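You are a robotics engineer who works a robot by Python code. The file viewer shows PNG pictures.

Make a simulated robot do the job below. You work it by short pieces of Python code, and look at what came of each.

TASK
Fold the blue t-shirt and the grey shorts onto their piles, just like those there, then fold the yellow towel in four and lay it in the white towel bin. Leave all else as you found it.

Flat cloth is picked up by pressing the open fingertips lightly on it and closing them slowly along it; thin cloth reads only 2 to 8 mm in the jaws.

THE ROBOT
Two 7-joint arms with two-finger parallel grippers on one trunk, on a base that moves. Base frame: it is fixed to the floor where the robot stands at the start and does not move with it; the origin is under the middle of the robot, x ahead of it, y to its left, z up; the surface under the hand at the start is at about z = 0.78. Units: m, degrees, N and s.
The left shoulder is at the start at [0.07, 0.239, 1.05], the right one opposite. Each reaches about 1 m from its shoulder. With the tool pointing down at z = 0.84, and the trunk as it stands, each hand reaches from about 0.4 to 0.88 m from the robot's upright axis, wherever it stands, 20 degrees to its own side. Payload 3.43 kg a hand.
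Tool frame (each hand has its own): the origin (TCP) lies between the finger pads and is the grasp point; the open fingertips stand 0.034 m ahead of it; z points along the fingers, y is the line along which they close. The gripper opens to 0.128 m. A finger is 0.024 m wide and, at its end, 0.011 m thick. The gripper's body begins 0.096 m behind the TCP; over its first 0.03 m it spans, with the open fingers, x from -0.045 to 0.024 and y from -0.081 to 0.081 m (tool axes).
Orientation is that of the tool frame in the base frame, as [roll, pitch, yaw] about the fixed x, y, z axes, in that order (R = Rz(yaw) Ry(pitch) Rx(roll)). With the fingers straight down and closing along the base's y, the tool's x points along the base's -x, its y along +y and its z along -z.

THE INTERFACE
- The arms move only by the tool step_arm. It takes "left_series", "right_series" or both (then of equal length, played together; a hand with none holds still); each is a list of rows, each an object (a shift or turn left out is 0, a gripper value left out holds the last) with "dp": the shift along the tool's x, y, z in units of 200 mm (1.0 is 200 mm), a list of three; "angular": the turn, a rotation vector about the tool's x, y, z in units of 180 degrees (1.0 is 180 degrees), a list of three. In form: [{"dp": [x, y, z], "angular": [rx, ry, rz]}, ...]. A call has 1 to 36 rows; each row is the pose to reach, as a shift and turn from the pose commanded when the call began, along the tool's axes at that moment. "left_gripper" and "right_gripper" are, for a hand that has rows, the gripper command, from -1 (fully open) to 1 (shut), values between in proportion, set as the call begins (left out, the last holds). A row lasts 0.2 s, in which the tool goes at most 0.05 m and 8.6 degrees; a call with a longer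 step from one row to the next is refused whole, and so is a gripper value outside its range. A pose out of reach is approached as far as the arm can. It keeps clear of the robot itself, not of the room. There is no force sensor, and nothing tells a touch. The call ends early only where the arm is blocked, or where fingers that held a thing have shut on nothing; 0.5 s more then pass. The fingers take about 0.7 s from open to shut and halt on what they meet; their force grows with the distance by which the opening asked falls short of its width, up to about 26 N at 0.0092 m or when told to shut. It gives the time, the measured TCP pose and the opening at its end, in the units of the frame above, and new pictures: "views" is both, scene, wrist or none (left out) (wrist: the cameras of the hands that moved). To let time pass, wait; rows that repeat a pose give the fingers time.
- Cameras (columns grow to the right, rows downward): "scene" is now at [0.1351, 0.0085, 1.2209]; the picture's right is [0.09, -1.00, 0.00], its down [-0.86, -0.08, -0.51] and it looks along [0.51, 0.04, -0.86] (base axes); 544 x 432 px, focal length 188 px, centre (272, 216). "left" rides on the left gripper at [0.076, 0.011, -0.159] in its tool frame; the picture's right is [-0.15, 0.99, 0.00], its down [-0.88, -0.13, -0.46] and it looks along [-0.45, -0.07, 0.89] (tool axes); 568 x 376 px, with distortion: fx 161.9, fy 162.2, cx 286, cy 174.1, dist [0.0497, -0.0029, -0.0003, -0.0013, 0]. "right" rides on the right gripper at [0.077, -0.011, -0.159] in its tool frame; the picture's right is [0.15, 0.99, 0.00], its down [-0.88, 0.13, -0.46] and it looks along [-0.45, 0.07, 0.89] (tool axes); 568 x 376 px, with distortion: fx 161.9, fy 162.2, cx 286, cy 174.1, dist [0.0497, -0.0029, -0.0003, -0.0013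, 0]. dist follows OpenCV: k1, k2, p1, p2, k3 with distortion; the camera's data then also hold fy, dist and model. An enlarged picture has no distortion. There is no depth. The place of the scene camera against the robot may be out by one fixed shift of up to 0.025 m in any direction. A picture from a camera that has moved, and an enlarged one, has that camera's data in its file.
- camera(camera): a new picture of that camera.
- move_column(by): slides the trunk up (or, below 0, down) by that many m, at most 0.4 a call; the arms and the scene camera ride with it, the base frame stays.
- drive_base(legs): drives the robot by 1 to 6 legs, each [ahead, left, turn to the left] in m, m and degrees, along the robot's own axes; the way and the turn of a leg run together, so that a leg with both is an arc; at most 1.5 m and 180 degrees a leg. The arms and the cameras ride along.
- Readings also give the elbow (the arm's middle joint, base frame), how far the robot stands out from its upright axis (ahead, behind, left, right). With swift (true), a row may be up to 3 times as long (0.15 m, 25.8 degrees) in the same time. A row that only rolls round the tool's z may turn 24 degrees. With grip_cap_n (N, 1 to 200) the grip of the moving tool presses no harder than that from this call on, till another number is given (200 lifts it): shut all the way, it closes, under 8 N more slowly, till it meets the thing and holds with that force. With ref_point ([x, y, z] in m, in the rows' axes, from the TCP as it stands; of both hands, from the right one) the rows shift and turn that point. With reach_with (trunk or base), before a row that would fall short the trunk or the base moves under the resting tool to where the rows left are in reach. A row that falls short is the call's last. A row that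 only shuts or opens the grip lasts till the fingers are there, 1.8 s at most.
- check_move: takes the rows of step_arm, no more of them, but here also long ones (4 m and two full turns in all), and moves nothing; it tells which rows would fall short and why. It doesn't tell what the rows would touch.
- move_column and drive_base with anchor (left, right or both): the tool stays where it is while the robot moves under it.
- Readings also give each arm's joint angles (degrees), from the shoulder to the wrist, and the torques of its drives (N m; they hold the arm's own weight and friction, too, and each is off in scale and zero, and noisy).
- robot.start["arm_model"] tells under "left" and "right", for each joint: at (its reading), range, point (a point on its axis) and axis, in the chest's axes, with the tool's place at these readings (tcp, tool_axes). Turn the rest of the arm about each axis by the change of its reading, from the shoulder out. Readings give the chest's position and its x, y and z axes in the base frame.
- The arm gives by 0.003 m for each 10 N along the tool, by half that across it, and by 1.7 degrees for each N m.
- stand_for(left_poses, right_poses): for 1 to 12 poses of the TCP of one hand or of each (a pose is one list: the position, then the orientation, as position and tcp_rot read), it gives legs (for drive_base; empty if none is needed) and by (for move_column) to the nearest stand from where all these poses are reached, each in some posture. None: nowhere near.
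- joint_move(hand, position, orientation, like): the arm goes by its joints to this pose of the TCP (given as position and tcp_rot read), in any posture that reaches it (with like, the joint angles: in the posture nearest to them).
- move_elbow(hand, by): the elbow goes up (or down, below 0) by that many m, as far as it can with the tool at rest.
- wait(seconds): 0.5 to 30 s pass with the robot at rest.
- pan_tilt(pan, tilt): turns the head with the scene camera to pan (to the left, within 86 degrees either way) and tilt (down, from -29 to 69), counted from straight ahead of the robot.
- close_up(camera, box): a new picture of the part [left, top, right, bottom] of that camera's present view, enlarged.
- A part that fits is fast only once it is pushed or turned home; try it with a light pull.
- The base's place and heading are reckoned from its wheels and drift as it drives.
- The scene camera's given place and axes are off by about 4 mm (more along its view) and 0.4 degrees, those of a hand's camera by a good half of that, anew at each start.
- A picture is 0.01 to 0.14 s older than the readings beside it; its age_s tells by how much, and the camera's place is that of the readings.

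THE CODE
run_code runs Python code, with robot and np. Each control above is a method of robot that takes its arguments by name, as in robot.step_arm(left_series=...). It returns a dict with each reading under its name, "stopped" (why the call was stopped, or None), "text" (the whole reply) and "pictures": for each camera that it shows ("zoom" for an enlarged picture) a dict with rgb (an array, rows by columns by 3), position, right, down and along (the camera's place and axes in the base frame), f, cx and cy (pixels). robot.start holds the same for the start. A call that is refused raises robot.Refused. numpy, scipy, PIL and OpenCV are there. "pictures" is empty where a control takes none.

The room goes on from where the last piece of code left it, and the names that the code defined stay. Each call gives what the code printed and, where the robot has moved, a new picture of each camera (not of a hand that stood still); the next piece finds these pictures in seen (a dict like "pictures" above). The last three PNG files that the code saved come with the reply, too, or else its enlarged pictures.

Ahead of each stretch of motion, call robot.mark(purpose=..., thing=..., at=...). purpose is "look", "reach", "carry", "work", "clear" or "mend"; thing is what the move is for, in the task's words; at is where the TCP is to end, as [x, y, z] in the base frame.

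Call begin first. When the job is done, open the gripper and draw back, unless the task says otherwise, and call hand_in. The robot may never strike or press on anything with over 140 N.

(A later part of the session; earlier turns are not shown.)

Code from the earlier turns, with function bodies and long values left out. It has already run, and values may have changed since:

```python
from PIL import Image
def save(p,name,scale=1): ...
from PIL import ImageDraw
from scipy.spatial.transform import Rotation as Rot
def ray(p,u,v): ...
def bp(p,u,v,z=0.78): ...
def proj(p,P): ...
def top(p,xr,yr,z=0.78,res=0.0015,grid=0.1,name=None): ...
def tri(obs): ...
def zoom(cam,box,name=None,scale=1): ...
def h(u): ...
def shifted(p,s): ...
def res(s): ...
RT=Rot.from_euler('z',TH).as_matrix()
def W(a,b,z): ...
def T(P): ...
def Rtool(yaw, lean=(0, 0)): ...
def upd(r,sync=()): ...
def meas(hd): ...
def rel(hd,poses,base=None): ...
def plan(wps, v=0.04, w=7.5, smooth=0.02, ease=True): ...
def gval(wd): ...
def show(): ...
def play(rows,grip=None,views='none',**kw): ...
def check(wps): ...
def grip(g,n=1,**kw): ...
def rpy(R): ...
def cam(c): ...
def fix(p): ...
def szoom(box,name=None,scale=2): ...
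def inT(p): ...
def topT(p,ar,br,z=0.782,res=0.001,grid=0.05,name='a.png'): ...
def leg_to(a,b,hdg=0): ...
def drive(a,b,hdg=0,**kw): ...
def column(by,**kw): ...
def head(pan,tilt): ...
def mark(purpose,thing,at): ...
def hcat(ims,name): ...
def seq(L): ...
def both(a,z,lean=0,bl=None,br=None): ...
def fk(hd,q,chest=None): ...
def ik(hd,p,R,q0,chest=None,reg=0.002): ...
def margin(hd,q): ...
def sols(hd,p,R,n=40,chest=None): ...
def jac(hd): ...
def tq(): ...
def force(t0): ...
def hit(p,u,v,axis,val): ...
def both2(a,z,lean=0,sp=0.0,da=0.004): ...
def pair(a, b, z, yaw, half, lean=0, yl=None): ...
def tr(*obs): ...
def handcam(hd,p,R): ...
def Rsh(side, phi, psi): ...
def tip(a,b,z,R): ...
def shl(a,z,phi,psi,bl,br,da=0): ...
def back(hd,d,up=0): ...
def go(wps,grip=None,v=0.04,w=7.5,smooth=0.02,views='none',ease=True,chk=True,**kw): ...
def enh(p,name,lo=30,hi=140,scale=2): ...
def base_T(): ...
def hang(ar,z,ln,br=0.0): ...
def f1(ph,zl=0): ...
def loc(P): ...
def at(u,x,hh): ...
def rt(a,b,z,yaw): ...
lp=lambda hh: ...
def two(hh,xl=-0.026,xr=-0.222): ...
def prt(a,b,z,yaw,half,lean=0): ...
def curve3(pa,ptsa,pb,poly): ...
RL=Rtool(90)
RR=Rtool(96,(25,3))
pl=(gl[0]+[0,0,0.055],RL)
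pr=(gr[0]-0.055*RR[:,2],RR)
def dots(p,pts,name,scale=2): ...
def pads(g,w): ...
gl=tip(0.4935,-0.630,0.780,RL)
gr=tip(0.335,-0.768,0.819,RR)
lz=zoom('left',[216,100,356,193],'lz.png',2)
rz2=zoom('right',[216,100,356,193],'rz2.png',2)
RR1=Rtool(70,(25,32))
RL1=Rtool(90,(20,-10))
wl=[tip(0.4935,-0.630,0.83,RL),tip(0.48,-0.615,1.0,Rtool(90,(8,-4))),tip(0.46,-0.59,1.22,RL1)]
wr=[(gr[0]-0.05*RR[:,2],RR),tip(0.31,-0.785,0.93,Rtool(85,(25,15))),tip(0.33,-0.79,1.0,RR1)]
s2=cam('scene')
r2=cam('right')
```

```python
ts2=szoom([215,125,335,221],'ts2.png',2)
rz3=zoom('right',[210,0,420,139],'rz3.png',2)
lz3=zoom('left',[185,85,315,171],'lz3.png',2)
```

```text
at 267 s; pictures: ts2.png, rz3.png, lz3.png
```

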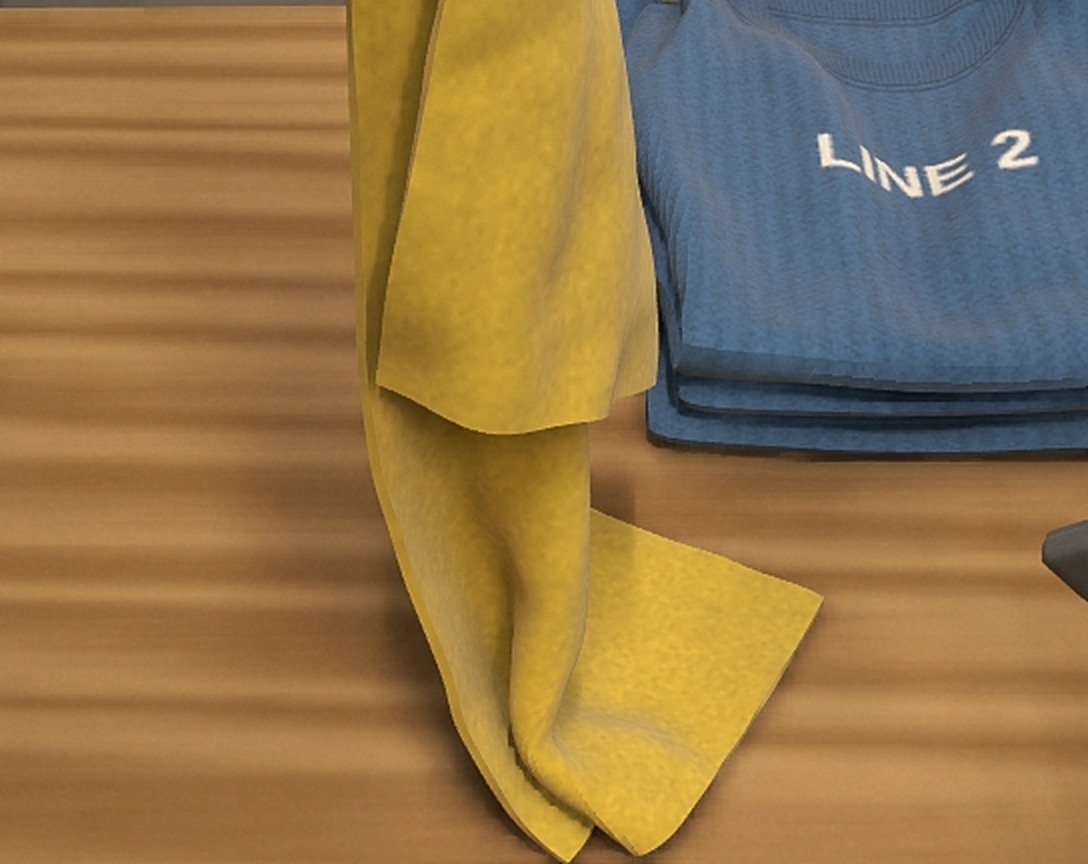

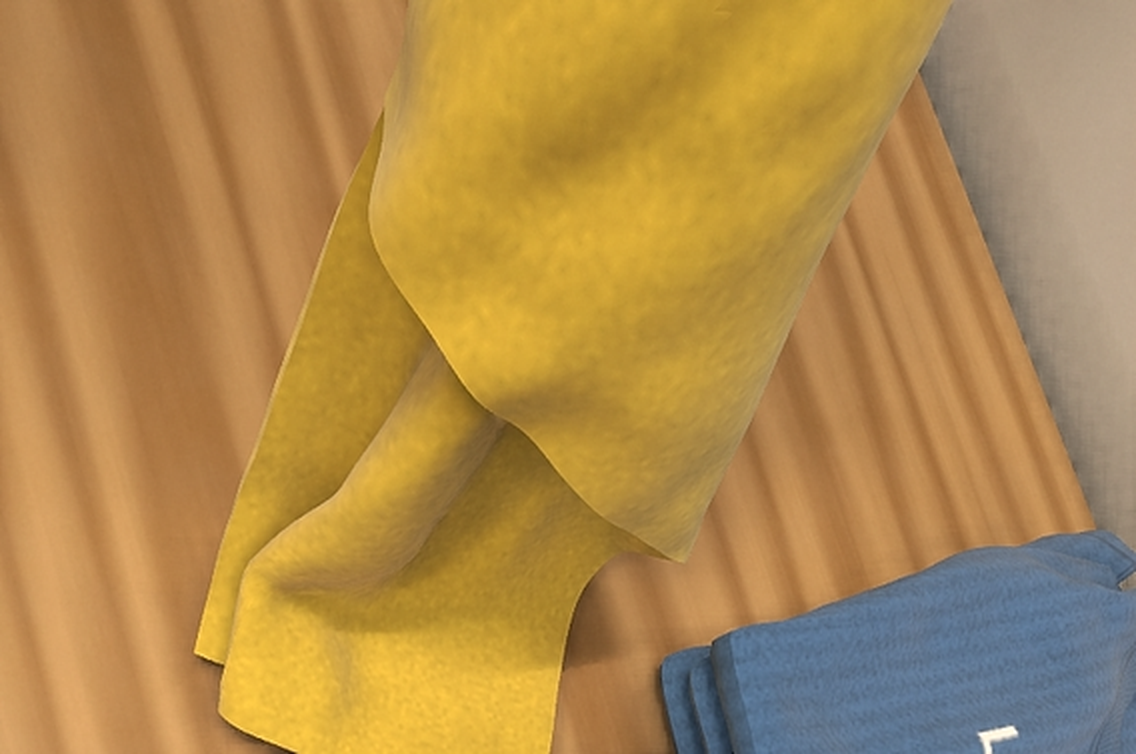

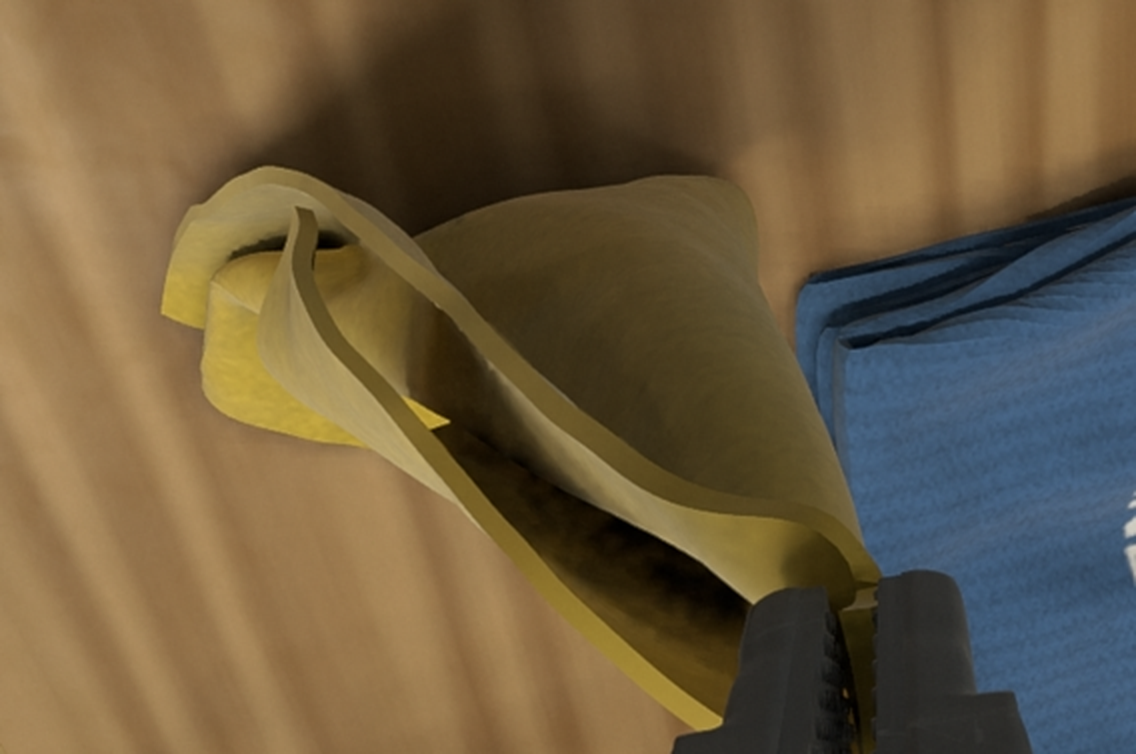

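```python
ts3=szoom([190,45,360,180],'ts3.png',2)
enh(ts3,'a.png',60,220,2)
enh(ts2,'b.png',60,220,2)
```

```text
at 267 s; pictures: ts3.png, a.png, b.png
```

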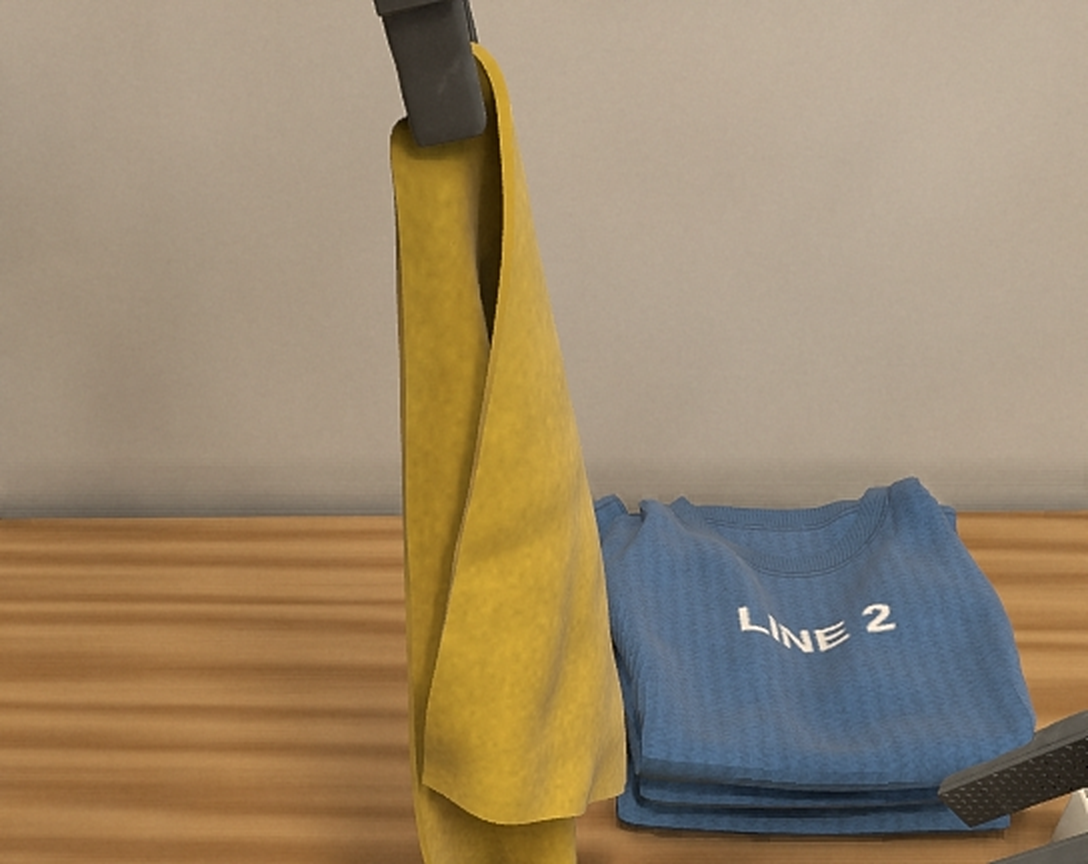

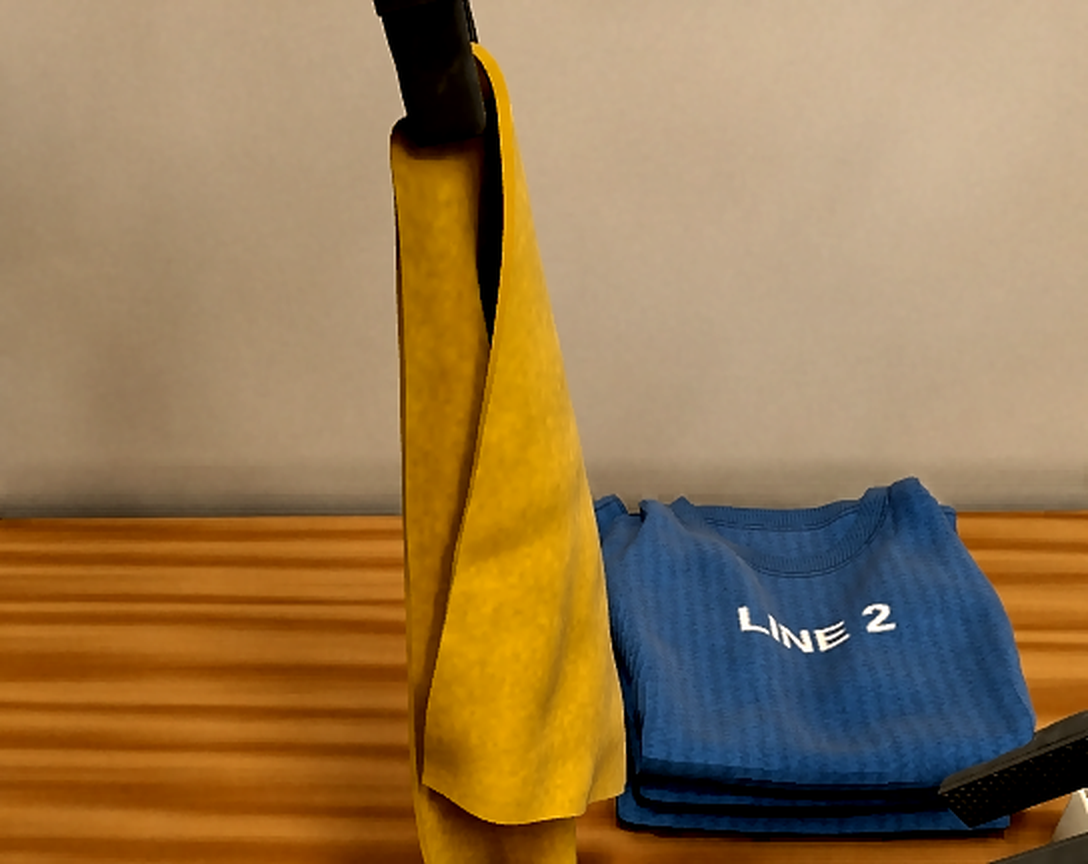

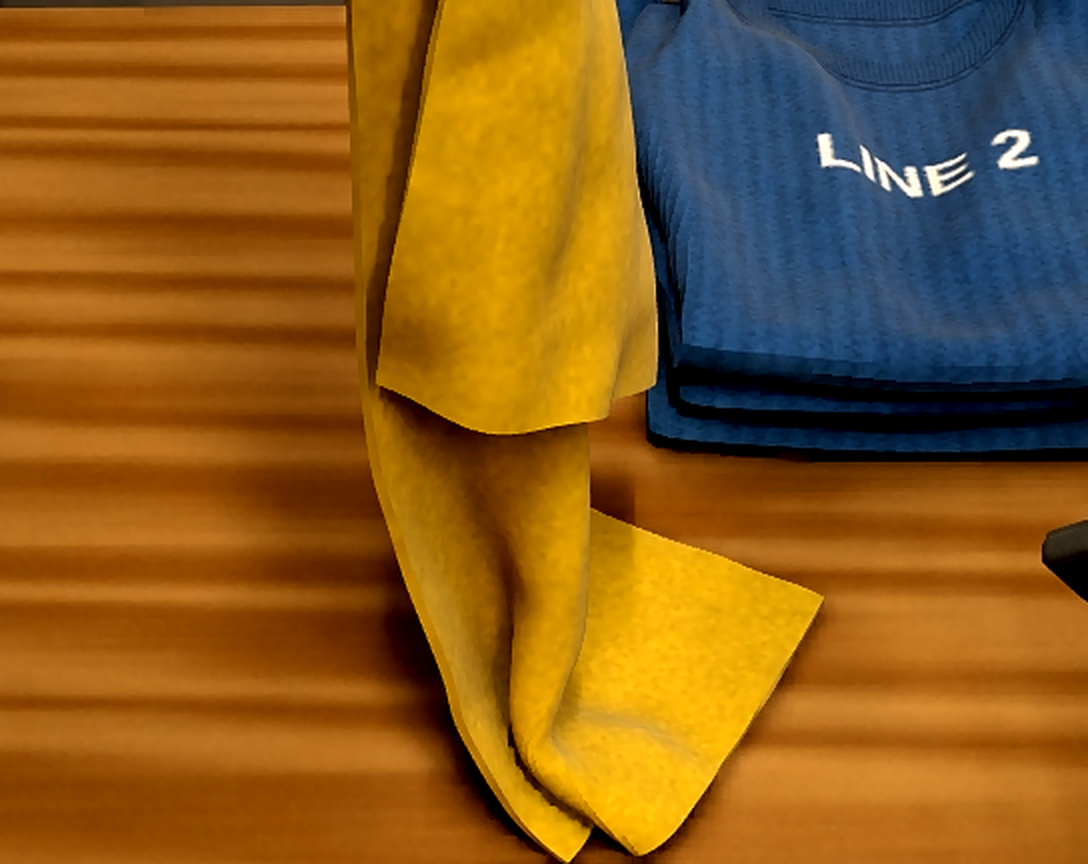

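```python
print('K2',tr((ts2,377,384),(lz3,302,208)))
print('K3',tr((ts2,823,599),(lz3,450,422)),'K4',tr((ts2,568,862),(lz3,162,315)))
print('fold',tr((ts2,655,385),(rz3,686,561)), tr((ts2,608,418),(rz3,492,413)))
E=curve3(ts2,[(385,300),(400,200),(420,90),(440,5)],lz3,[(302,208),(305,290),(350,365),(440,460),(560,600),(720,725)])
E=curve3(ts2,[(420,402),(470,428),(520,433)],lz3,[(302,208),(275,275),(258,325),(265,365),(330,425),(470,515)])
print('E14'); E=curve3(ts2,[(352,50),(360,250),(368,420),(395,535),(445,685)],lz3,[(162,315),(172,250),(195,205),(265,170),(320,185),(440,285),(560,410),(680,495),(800,510)])
def Raim(hdg,pitch,roll=0):
    # tool z along heading hdg, pitched down by pitch; tool x (camera) up; roll about z
    return RT@Rot.from_euler('z',hdg,degrees=True).as_matrix()@Rot.from_euler('y',-(90-pitch),degrees=True).as_matrix()@Rot.from_euler('xyz',[180,0,0],degrees=True).as_matrix()@Rot.from_euler('z',roll,degrees=True).as_matrix()
print((RT.T@Raim(20,30)).round(2))
for hd_,pi in [(0,30),(20,30),(40,30),(20,45),(20,15)]:
    R=Raim(hd_,pi); print(hd_,pi,check({'right':[tip(0.34,-0.66,1.02,R),tip(0.43,-0.62,0.98,R)]})[:300])
for yaw,ln,z in [(200,(0,0),1.24),(200,(10,0),1.24),(200,(20,0),1.24),(200,(10,-15),1.24),(200,(20,-10),1.30),(215,(10,-10),1.24)]:
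    R=Rtool(yaw,ln); print(yaw,ln,z,check({'left':[tip(0.48,-0.58,1.23,Rtool(145,(20,-10))),tip(0.50,-0.57,z,R)]})[:300])
print(robot.start['arm_model']['left'])
```

```text
K2 (array([ 0.398, -0.565,  0.986]), 0.4)
K3 (array([ 0.426, -0.714,  0.833]), 34.8) K4 (array([ 0.334, -0.633,  0.788]), 0.1)
fold (array([ 0.534, -0.671,  0.876]), 7.7) (array([ 0.418, -0.646,  0.952]), 0.2)
(385, 300) [ 0.395 -0.57   1.023] [304. 268.] 0.1
(400, 200) [ 0.397 -0.577  1.058] [334. 338.] 0.3
(420, 90) [ 0.404 -0.585  1.09 ] [393. 410.] 0.1
(440, 5) [ 0.411 -0.591  1.112] [449. 470.] 0.1
(420, 402) [ 0.386 -0.58   0.989] [273. 280.] 0.3
(470, 428) [ 0.377 -0.597  0.985] [262. 350.] 0.3
(520, 433) [ 0.381 -0.614  0.979] [301. 398.] 0.3
E14
(352, 50) [ 0.421 -0.564  1.092] [448. 294.] 0.1
(360, 250) [ 0.411 -0.562  1.03 ] [365. 222.] 0.2
(368, 420) [ 0.369 -0.564  0.996] [178. 239.] 0.1
(395, 535) [ 0.391 -0.568  0.921] [266. 170.] 0.1
(445, 685) [ 0.364 -0.585  0.867] [192. 211.] 0.3
[[ 0.47  0.34  0.81]
 [ 0.17 -0.94  0.3 ]
 [ 0.87  0.   -0.5 ]]
0 30 right hand would fall short: row 1, 2 (row 1: joint 4 at its end (1 is at the shoulder); short by 0.111 m and 51.0 degrees; another posture of the arm reaches the last pose; with reach_with the robot looks for a place from which the rows are in reach)
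20 30 right hand would fall short: row 1, 2 (row 1: joint 4 at its end (1 is at the shoulder); short by 0.089 m and 32.0 degrees; another posture of the arm reaches the last pose; with reach_with the robot looks for a place from which the rows are in reach)
40 30 right hand would fall short: row 1 (row 1: joint 4 at its end (1 is at the shoulder); short by 0.039 m and 10.0 degrees; another posture of the arm reaches the last pose; with reach_with the robot looks for a place from which the rows are in reach)
20 45 every row is in reach
20 15 right hand would fall short: row 1, 2 (row 1: joint 4 at its end (1 is at the shoulder); short by 0.096 m and 40.0 degrees; another posture of the arm reaches the last pose; with reach_with the robot looks for a place from which the rows are in reach)
200 (0, 0) 1.24 every row is in reach
200 (10, 0) 1.24 every row is in reach
200 (20, 0) 1.24 every row is in reach
200 (10, -15) 1.24 every row is in reach
200 (20, -10) 1.3 every row is in reach
215 (10, -10) 1.24 every row is in reach
{'at': [-26.62, 126.91, 34.35, 95.7, 122.49, -88.67, 24.66], 'range': [[-66.0, 170.0], [-23.0, 147.0], [-147.0, 147.0], [2.0, 144.0], [-164.0, 164.0], [-115.0, 115.0], [-172.0, 172.0]], 'point': [[0.0661, 0.1622, 0.0008], [0.0661, 0.2383, 0.0009], [0.1004, 0.341, 0.0701], [0.2112, 0.5696, 0.2329], [0.3208, 0.5495, 0.2486], [0.5289, 0.4542, 0.2447], [0.5292, 0.4542, 0.1897]], 'axis': [[0.0, -1.0, -0.001], [0.8957, 0.0005, -0.4447], [-0.2671, -0.799, -0.5388], [0.2119, 0.4967, -0.8416], [-0.9089, 0.4167, 0.0171], [-0.4168, -0.909, -0.0032], [-0.0069, -0.0004, 1.0]], 'slides': [False, False, False, False, False, False, False], 'tcp': [0.5305, 0.4543, 0.0087], 'tool_axes': [[-1.0, -0.0005, -0.0069], [-0.0005, 1.0, 0.0004], [0.0069, 0.0004, -1.0]]}
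at 267 s; pictures: scene
```

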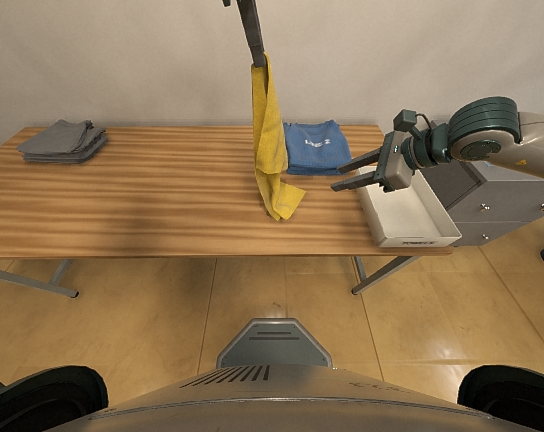

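```python
wl=[tip(0.51,-0.565,1.235,Rtool(155,(12,-5))),tip(0.55,-0.54,1.245,Rtool(220,(5,0)))]
wr=[tip(0.38,-0.77,1.02,Raim(55,47)),tip(0.43,-0.74,1.03,Raim(42,45))]
mark('mend','yellow towel',wl[-1][0])
r=go({'left':wl,'right':wr},w=7.5)
show()
r=upd(robot.wait(seconds=0.5))
s2=cam('scene'); ts2=szoom([190,85,340,205],'ts2.png',2)
rz3=zoom('right',[150,0,420,179],'rz3.png',2)
l3=cam('left'); save(l3,'l3.png',2)
```

```text
left T [ 0.5459 -0.5394  1.2798] err mm [-1.2  0.6  0.9] deg 0.2 w 0.0029 q [122.0, 5.4, -108.9, 42.5, 119.5, -99.3, 75.0] elb [ 0.24 -0.37  1.42]
right T [ 0.4115 -0.7552  1.0543] err mm [-0.7  0.9  0.3] deg 0.4 w 0.0496 q [80.1, 51.4, -73.8, 126.1, -115.1, 62.0, 35.5] elb [ 0.16 -1.18  1.16]
t 272.0 stopped None base [-0.1621, -0.6325, 3.4] chest [-0.1546, -0.6325, 1.2035]
at 274 s; pictures: scene, right, left, ts2.png, rz3.png, l3.png
```

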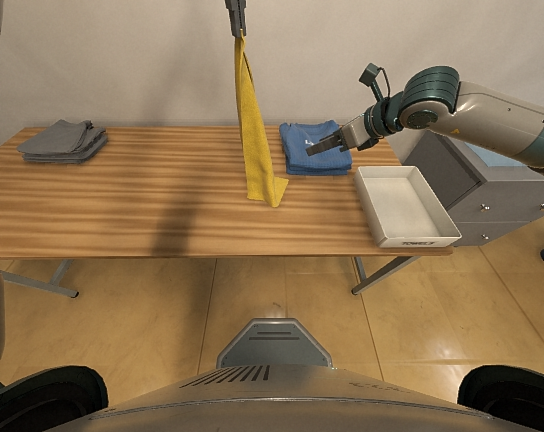

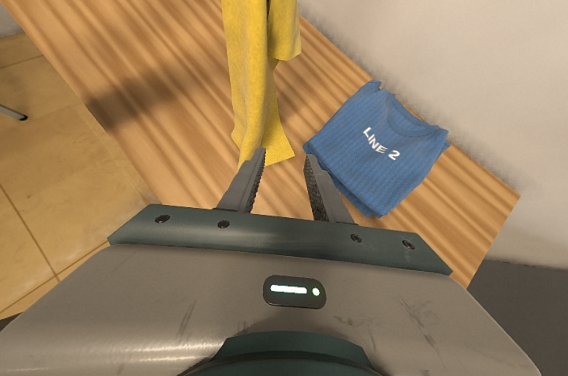

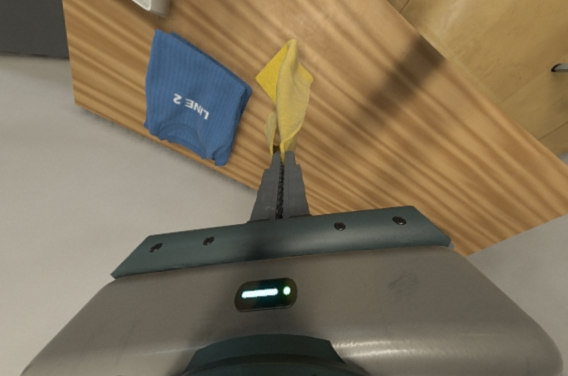

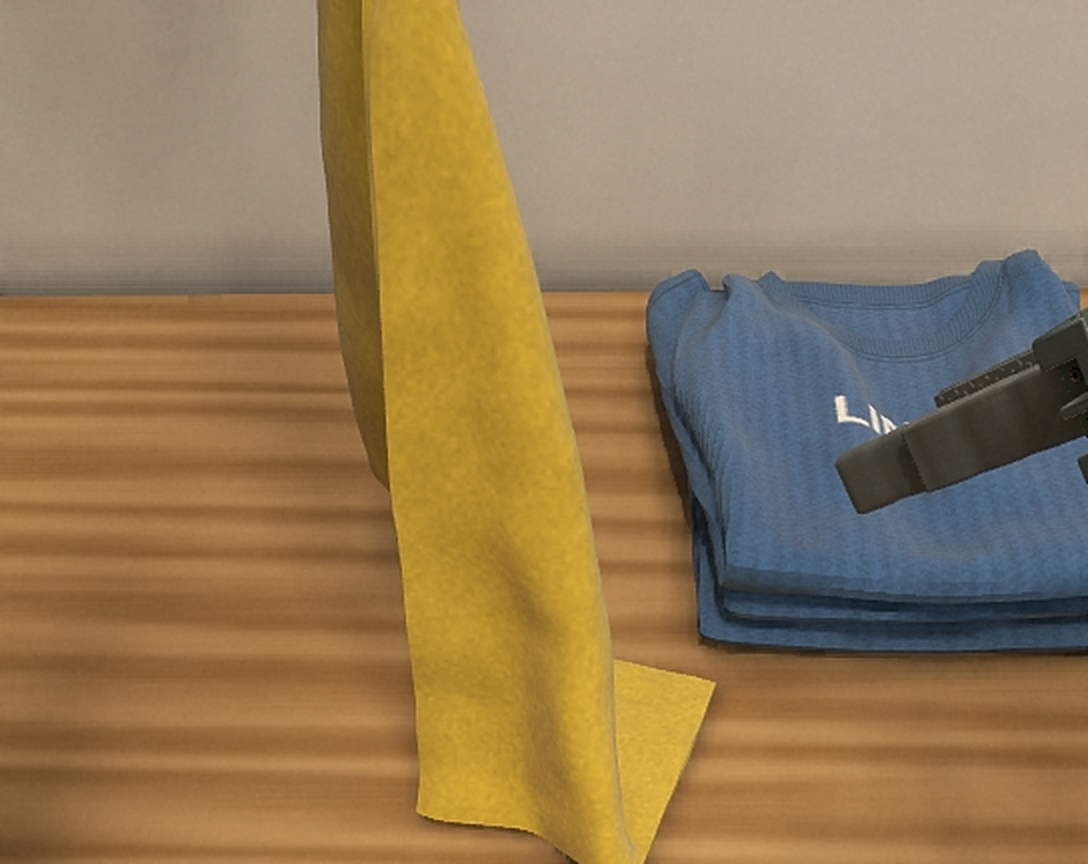

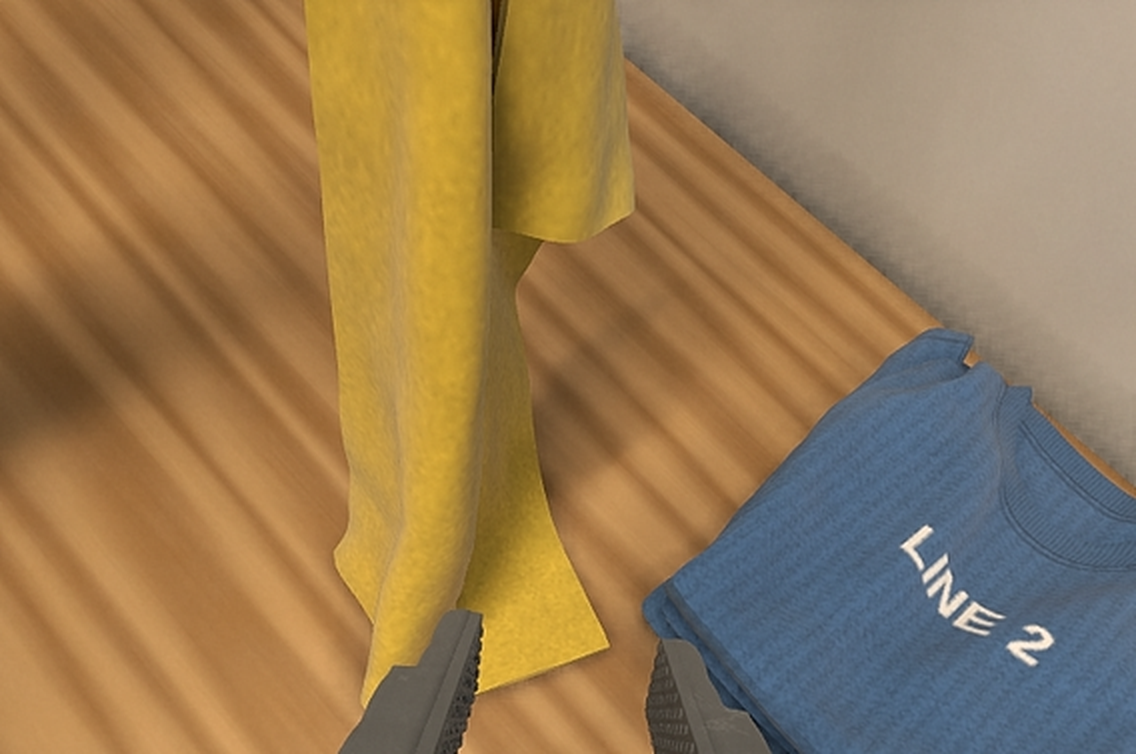

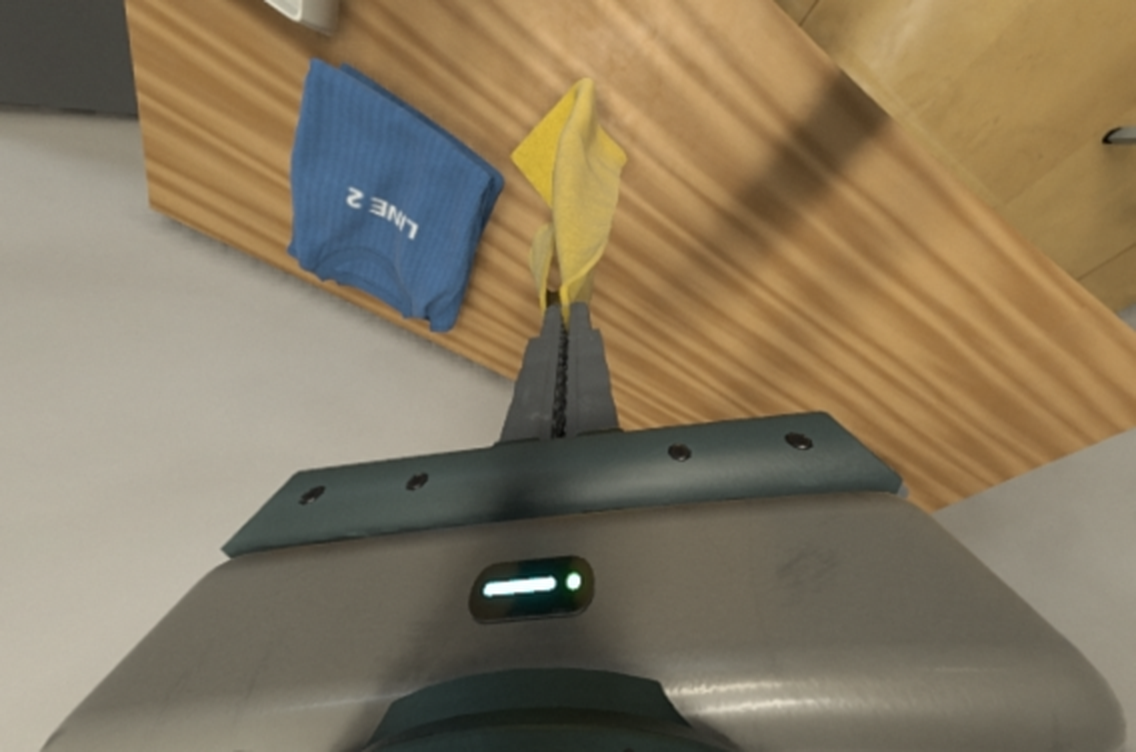

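```python
lz3=zoom('left',[225,88,335,161],'lz3.png',2)
rz4=zoom('right',[225,0,325,66],'rz4.png',2)
ts3=szoom([200,20,290,92],'ts3.png',2)
```

```text
at 274 s; pictures: lz3.png, rz4.png, ts3.png
```

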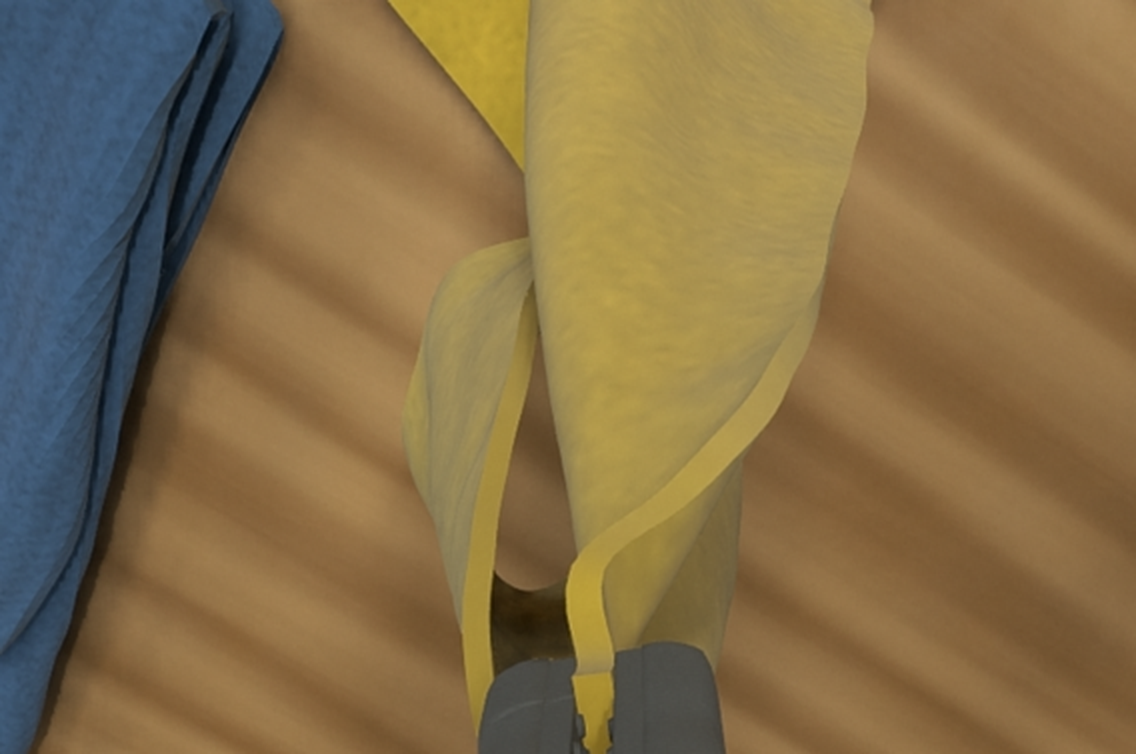

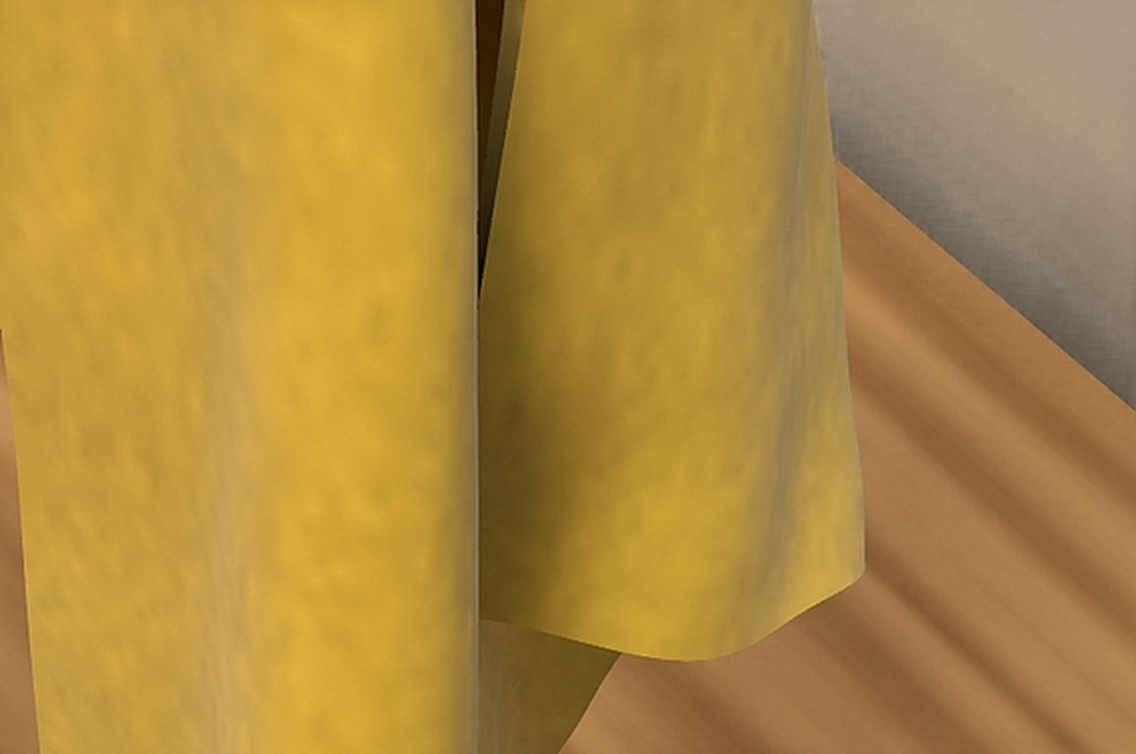

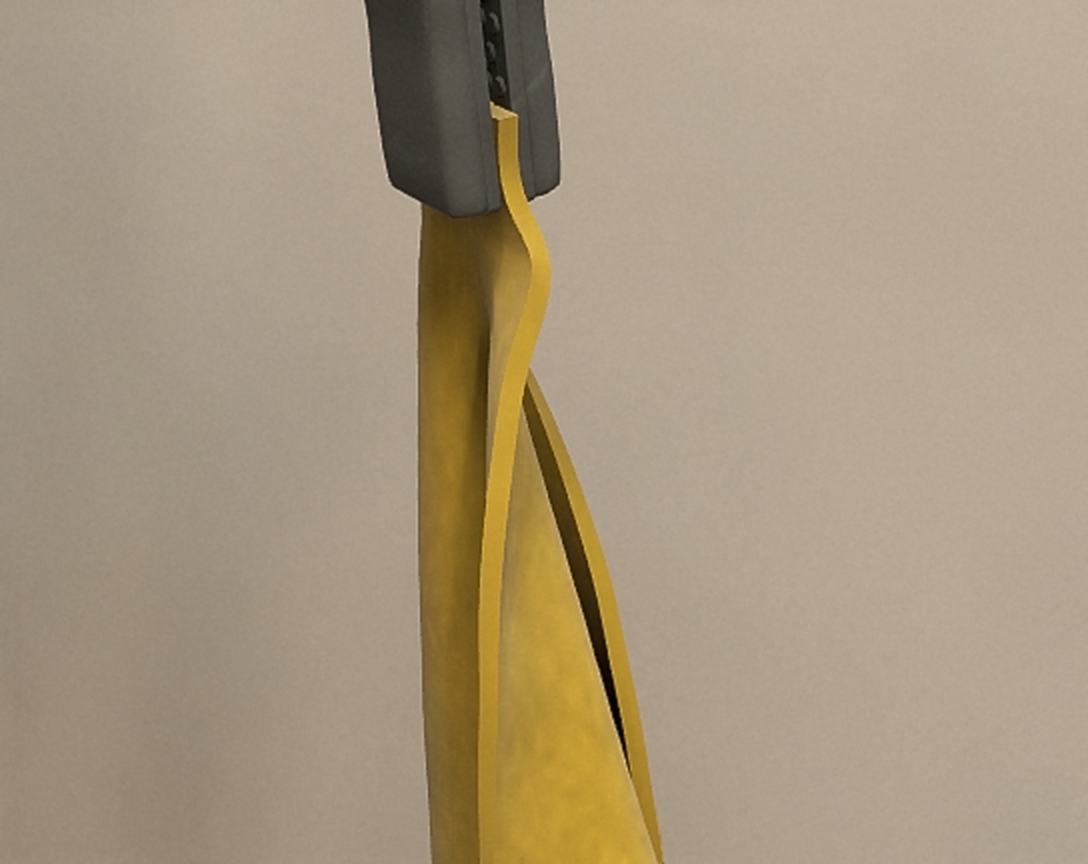

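```python
print('bottom edge'); Eb=curve3(rz4,[(485,620),(560,635),(620,652),(690,660),(760,640),(820,600),(862,575)],lz3,[(530,237),(490,246),(455,265),(432,300),(415,360),(403,420),(410,480),(440,545),(462,630)])
print('E12'); Ee=curve3(rz4,[(524,5),(510,100),(495,200),(482,295)],lz3,[(530,285),(515,340),(495,420),(478,500),(466,600),(468,700)])
print('E12 scene'); Ee2=curve3(ts3,[(535,375),(570,460),(605,570),(635,720),(658,850)],lz3,[(530,285),(515,340),(495,420),(478,500),(466,600),(468,700),(478,750)])
print('E14'); E4=curve3(ts2,[(364,10),(375,150),(383,300),(388,470),(405,600),(415,750),(418,812)],lz3,[(590,650),(590,560),(680,490),(760,410),(810,320),(830,250),(865,100),(873,5)])
print('cam right',T(rz4['position']).round(3),'cam left',T(lz3['position']).round(3),'scene',T(ts2['position']).round(3))
# horizontal slices: silhouettes
for z in (1.06,1.03,1.0,0.98):
    print('z',z)
    for nm,p,pts in [('L body edge',lz3,[(528,200),(533,280),(545,360),(560,450),(575,530)]),('R body edge',rz4,[(477,10),(478,300),(479,600)]),('S body right',ts2,[(485,100),(520,220),(548,330),(578,460)])]:
        print(' ',nm,[hit(p,h(u),h(v),2,z)[:2].round(3).tolist() for u,v in pts])
```

```text
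bottom edge
(485, 620) [ 0.549 -0.571  1.007] [530. 237.] 47.6
(560, 635) [ 0.554 -0.574  1.002] [530. 237.] 10.1
(620, 652) [ 0.56  -0.579  1.   ] [507. 242.] 0.6
(690, 660) [ 0.57  -0.586  0.999] [465. 260.] 0.4
(760, 640) [ 0.583 -0.589  0.998] [432. 301.] 0.4
(820, 600) [ 0.6   -0.585  0.995] [414. 365.] 0.4
(862, 575) [ 0.615 -0.581  0.991] [404. 416.] 0.3
E12
(524, 5) [ 0.547 -0.571  1.08 ] [530. 285.] 6.8
(510, 100) [ 0.548 -0.57   1.07 ] [530. 285.] 18.7
(495, 200) [ 0.549 -0.569  1.06 ] [530. 285.] 31.9
(482, 295) [ 0.55  -0.567  1.048] [530. 285.] 44.2
E12 scene
(535, 375) [ 0.576 -0.545  1.217] [478. 749.] 26.4
(570, 460) [ 0.584 -0.547  1.2  ] [478. 749.] 0.1
(605, 570) [ 0.581 -0.553  1.181] [467. 664.] 0.2
(635, 720) [ 0.581 -0.557  1.152] [468. 582.] 0.2
(658, 850) [ 0.578 -0.561  1.125] [477. 509.] 0.1
E14
(364, 10) [ 0.512 -0.531  1.161] [802. 334.] 12.0
(375, 150) [ 0.542 -0.522  1.099] [751. 419.] 0.1
(383, 300) [ 0.506 -0.523  1.055] [839. 212.] 0.1
(388, 470) [ 0.504 -0.514  0.972] [850. 163.] 0.1
(405, 600) [ 0.746 -0.469  0.681] [590. 590.] 0.1
(415, 750) [ 0.477 -0.511  0.806] [872.  17.] 0.2
(418, 812) [ 0.475 -0.507  0.755] [873.   5.] 0.2
cam right [ 0.359 -0.787  1.222] cam left [ 0.466 -0.579  1.433] scene [-0.049 -0.613  1.375]
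z 1.06
  L body edge [[0.538, -0.58], [0.551, -0.571], [0.564, -0.56], [0.58, -0.547], [0.594, -0.535]]
  R body edge [[0.566, -0.538], [0.53, -0.581], [0.498, -0.62]]
  S body right [[0.677, -0.559], [0.562, -0.58], [0.475, -0.594], [0.388, -0.607]]
z 1.03
  L body edge [[0.543, -0.58], [0.558, -0.57], [0.572, -0.559], [0.589, -0.545], [0.604, -0.532]]
  R body edge [[0.605, -0.492], [0.562, -0.543], [0.524, -0.589]]
  S body right [[0.746, -0.554], [0.62, -0.576], [0.525, -0.592], [0.43, -0.606]]
z 1.0
  L body edge [[0.549, -0.58], [0.565, -0.569], [0.58, -0.557], [0.598, -0.542], [0.615, -0.528]]
  R body edge [[0.643, -0.445], [0.594, -0.505], [0.549, -0.558]]
  S body right [[0.815, -0.548], [0.679, -0.573], [0.575, -0.59], [0.472, -0.605]]
z 0.98
  L body edge [[0.553, -0.58], [0.569, -0.569], [0.585, -0.556], [0.604, -0.541], [0.622, -0.526]]
  R body edge [[0.668, -0.415], [0.615, -0.479], [0.566, -0.538]]
  S body right [[0.861, -0.545], [0.717, -0.571], [0.608, -0.589], [0.5, -0.605]]
at 274 s; pictures: none, as the robot has not moved
```

```python
ts4=szoom([220,155,310,227],'ts4.png',2)
rz5=zoom('right',[200,90,320,170],'rz5.png',2)
lz5=zoom('left',[235,25,355,105],'lz5.png',2)
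```

```text
at 274 s; pictures: ts4.png, rz5.png, lz5.png
```

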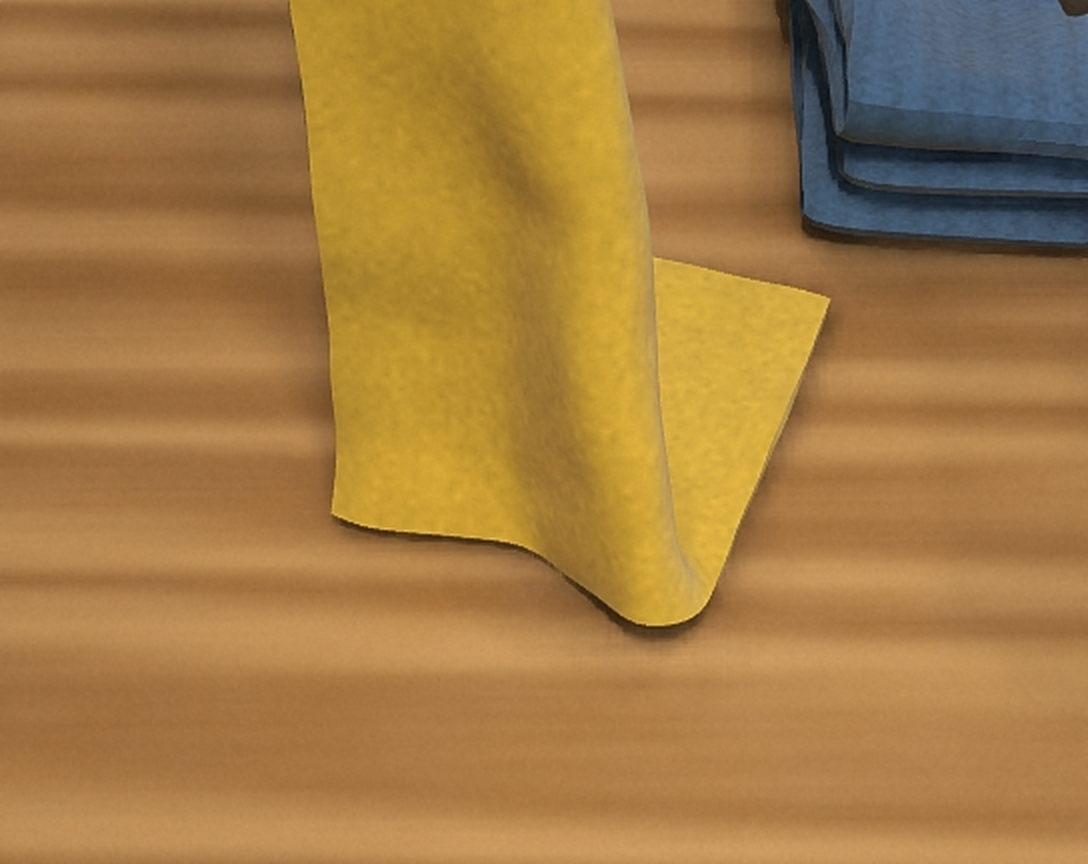

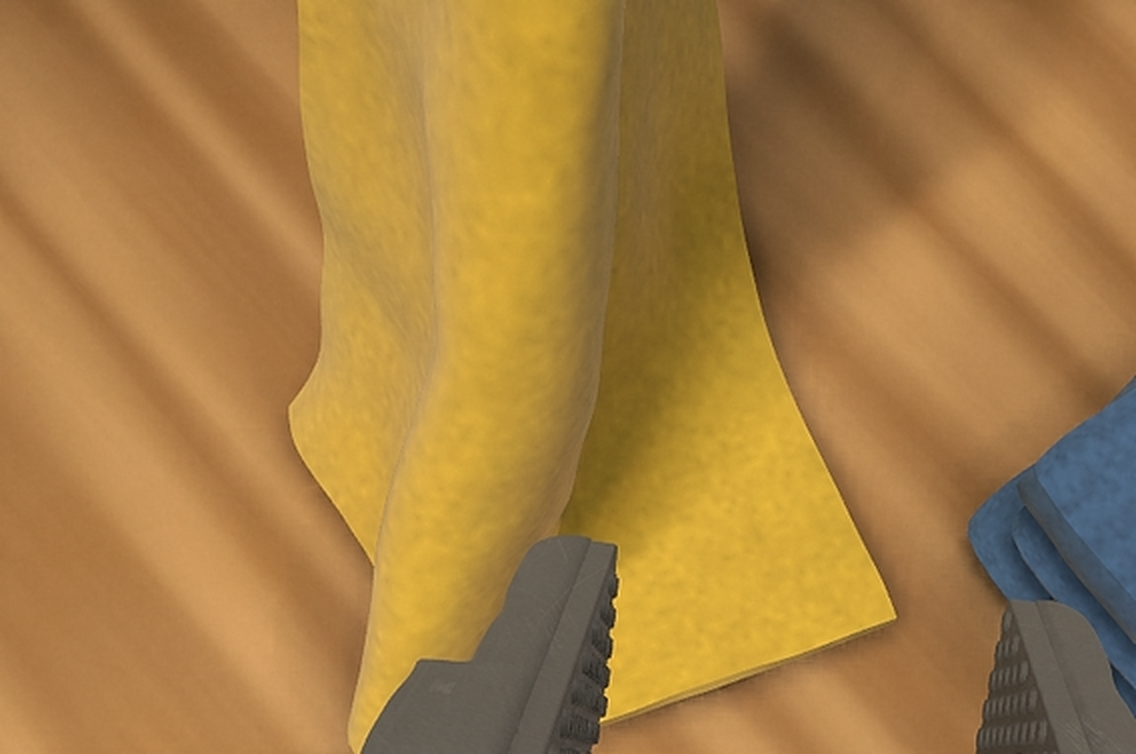

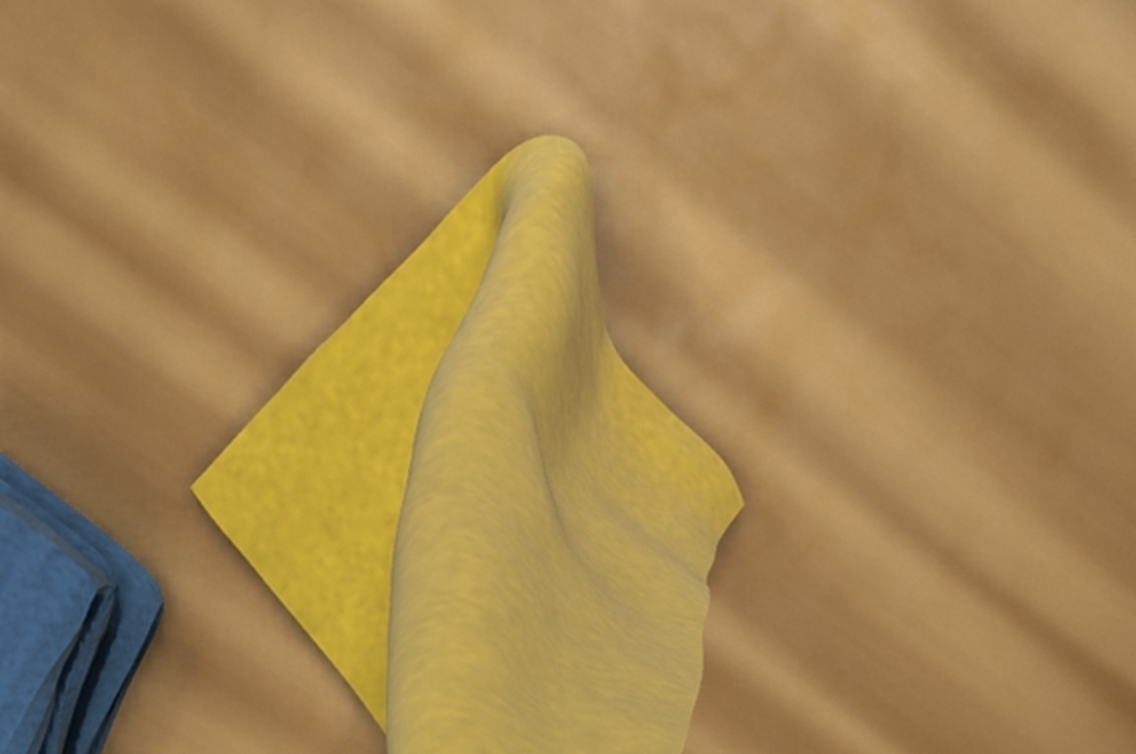

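```python
print('K4',tr((ts4,331,514),(rz5,288,408),(lz5,744,504)))
print('K3',tr((ts4,830,298),(rz5,896,618),(lz5,191,488)))
print('tipfold',tr((ts4,660,626),(lz5,553,135)))
E=curve3(ts4,[(336,450),(333,380),(326,300),(315,200),(305,100),(291,5)],rz5,[(288,408),(312,375),(322,330),(323,230),(308,160),(300,80),(298,0)])
E=curve3(ts4,[(370,527),(450,536),(520,546)],lz5,[(744,504),(722,460),(670,410),(620,355),(600,300)])
for ln in [(0,0),(12,0),(20,0)]:
  for yaw in (0,15):
    R=Rtool(yaw,ln); print(yaw,ln,check({'right':[tip(0.41,-0.64,0.93,Rtool((yaw+42)/2,(20,15))),tip(0.44,-0.53,0.85,R),tip(0.45,-0.53,0.78,R)]})[:200])
for P,yaw,ln in [((0.66,-0.46,1.11),240,(10,-15)),((0.66,-0.46,1.11),240,(20,-20)),((0.64,-0.44,1.11),245,(15,-20))]:
    print(P,check({'left':[tip(*P,Rtool(yaw,ln))]})[:200])
```

```text
K4 (array([ 0.447, -0.513,  0.786]), 2.3)
K3 (array([ 0.547, -0.687,  0.788]), 2.9)
tipfold (array([ 0.396, -0.626,  0.791]), 4.1)
(336, 450) [ 0.46  -0.514  0.805] [318. 348.] 0.5
(333, 380) [ 0.467 -0.516  0.831] [322. 287.] 0.0
(326, 300) [ 0.473 -0.517  0.862] [318. 207.] 0.3
(315, 200) [ 0.476 -0.517  0.9  ] [302.  99.] 0.1
(305, 100) [ 0.482 -0.519  0.932] [298.   1.] 10.2
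(291, 5) [ 0.481 -0.525  0.954] [298.   1.] 75.8
(370, 527) [ 0.443 -0.525  0.785] [727. 470.] 0.3
(450, 536) [ 0.439 -0.552  0.786] [671. 411.] 0.5
(520, 546) [ 0.434 -0.576  0.785] [621. 356.] 0.3
0 (0, 0) every row is in reach
15 (0, 0) every row is in reach
0 (12, 0) every row is in reach
15 (12, 0) every row is in reach
0 (20, 0) every row is in reach
15 (20, 0) every row is in reach
(0.66, -0.46, 1.11) every row is in reach
(0.66, -0.46, 1.11) every row is in reach
(0.64, -0.44, 1.11) every row is in reach
at 274 s; pictures: scene
```

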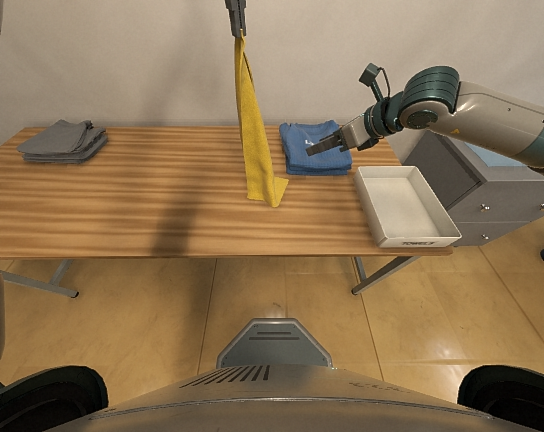

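```python
wl=[tip(0.62,-0.495,1.175,Rtool(232,(12,-10))),tip(0.685,-0.455,1.10,Rtool(245,(20,-20)))]
wr=[tip(0.385,-0.665,0.98,Rtool(22,(22,15))),tip(0.425,-0.535,0.87,Rtool(0,(8,0)))]
mark('reach','yellow towel',wr[-1][0])
r=go({'left':wl,'right':wr},grip={'right':0.05},v=0.035)
show()
ts4=szoom([205,150,305,230],'ts4.png',2)
rz5=zoom('right',[190,70,390,203],'rz5.png',2)
```

```text
left T [ 0.6725 -0.444   1.131 ] err mm [-1.1 -0.4  1.1] deg 0.2 w 0.0029 q [106.8, 21.0, -106.5, 46.9, 118.7, -66.6, 87.3] elb [ 0.27 -0.26  1.31]
right T [ 0.4194 -0.5343  0.9046] err mm [-0.8  0.7  0.9] deg 0.1 w 0.0496 q [79.1, 4.4, -84.4, 85.6, -109.3, 92.4, 79.7] elb [ 0.29 -0.86  1.13]
t 277.3 stopped None base [-0.1621, -0.6325, 3.4] chest [-0.1539, -0.6301, 1.2031]
at 278 s; pictures: scene, right, left, ts4.png, rz5.png
```

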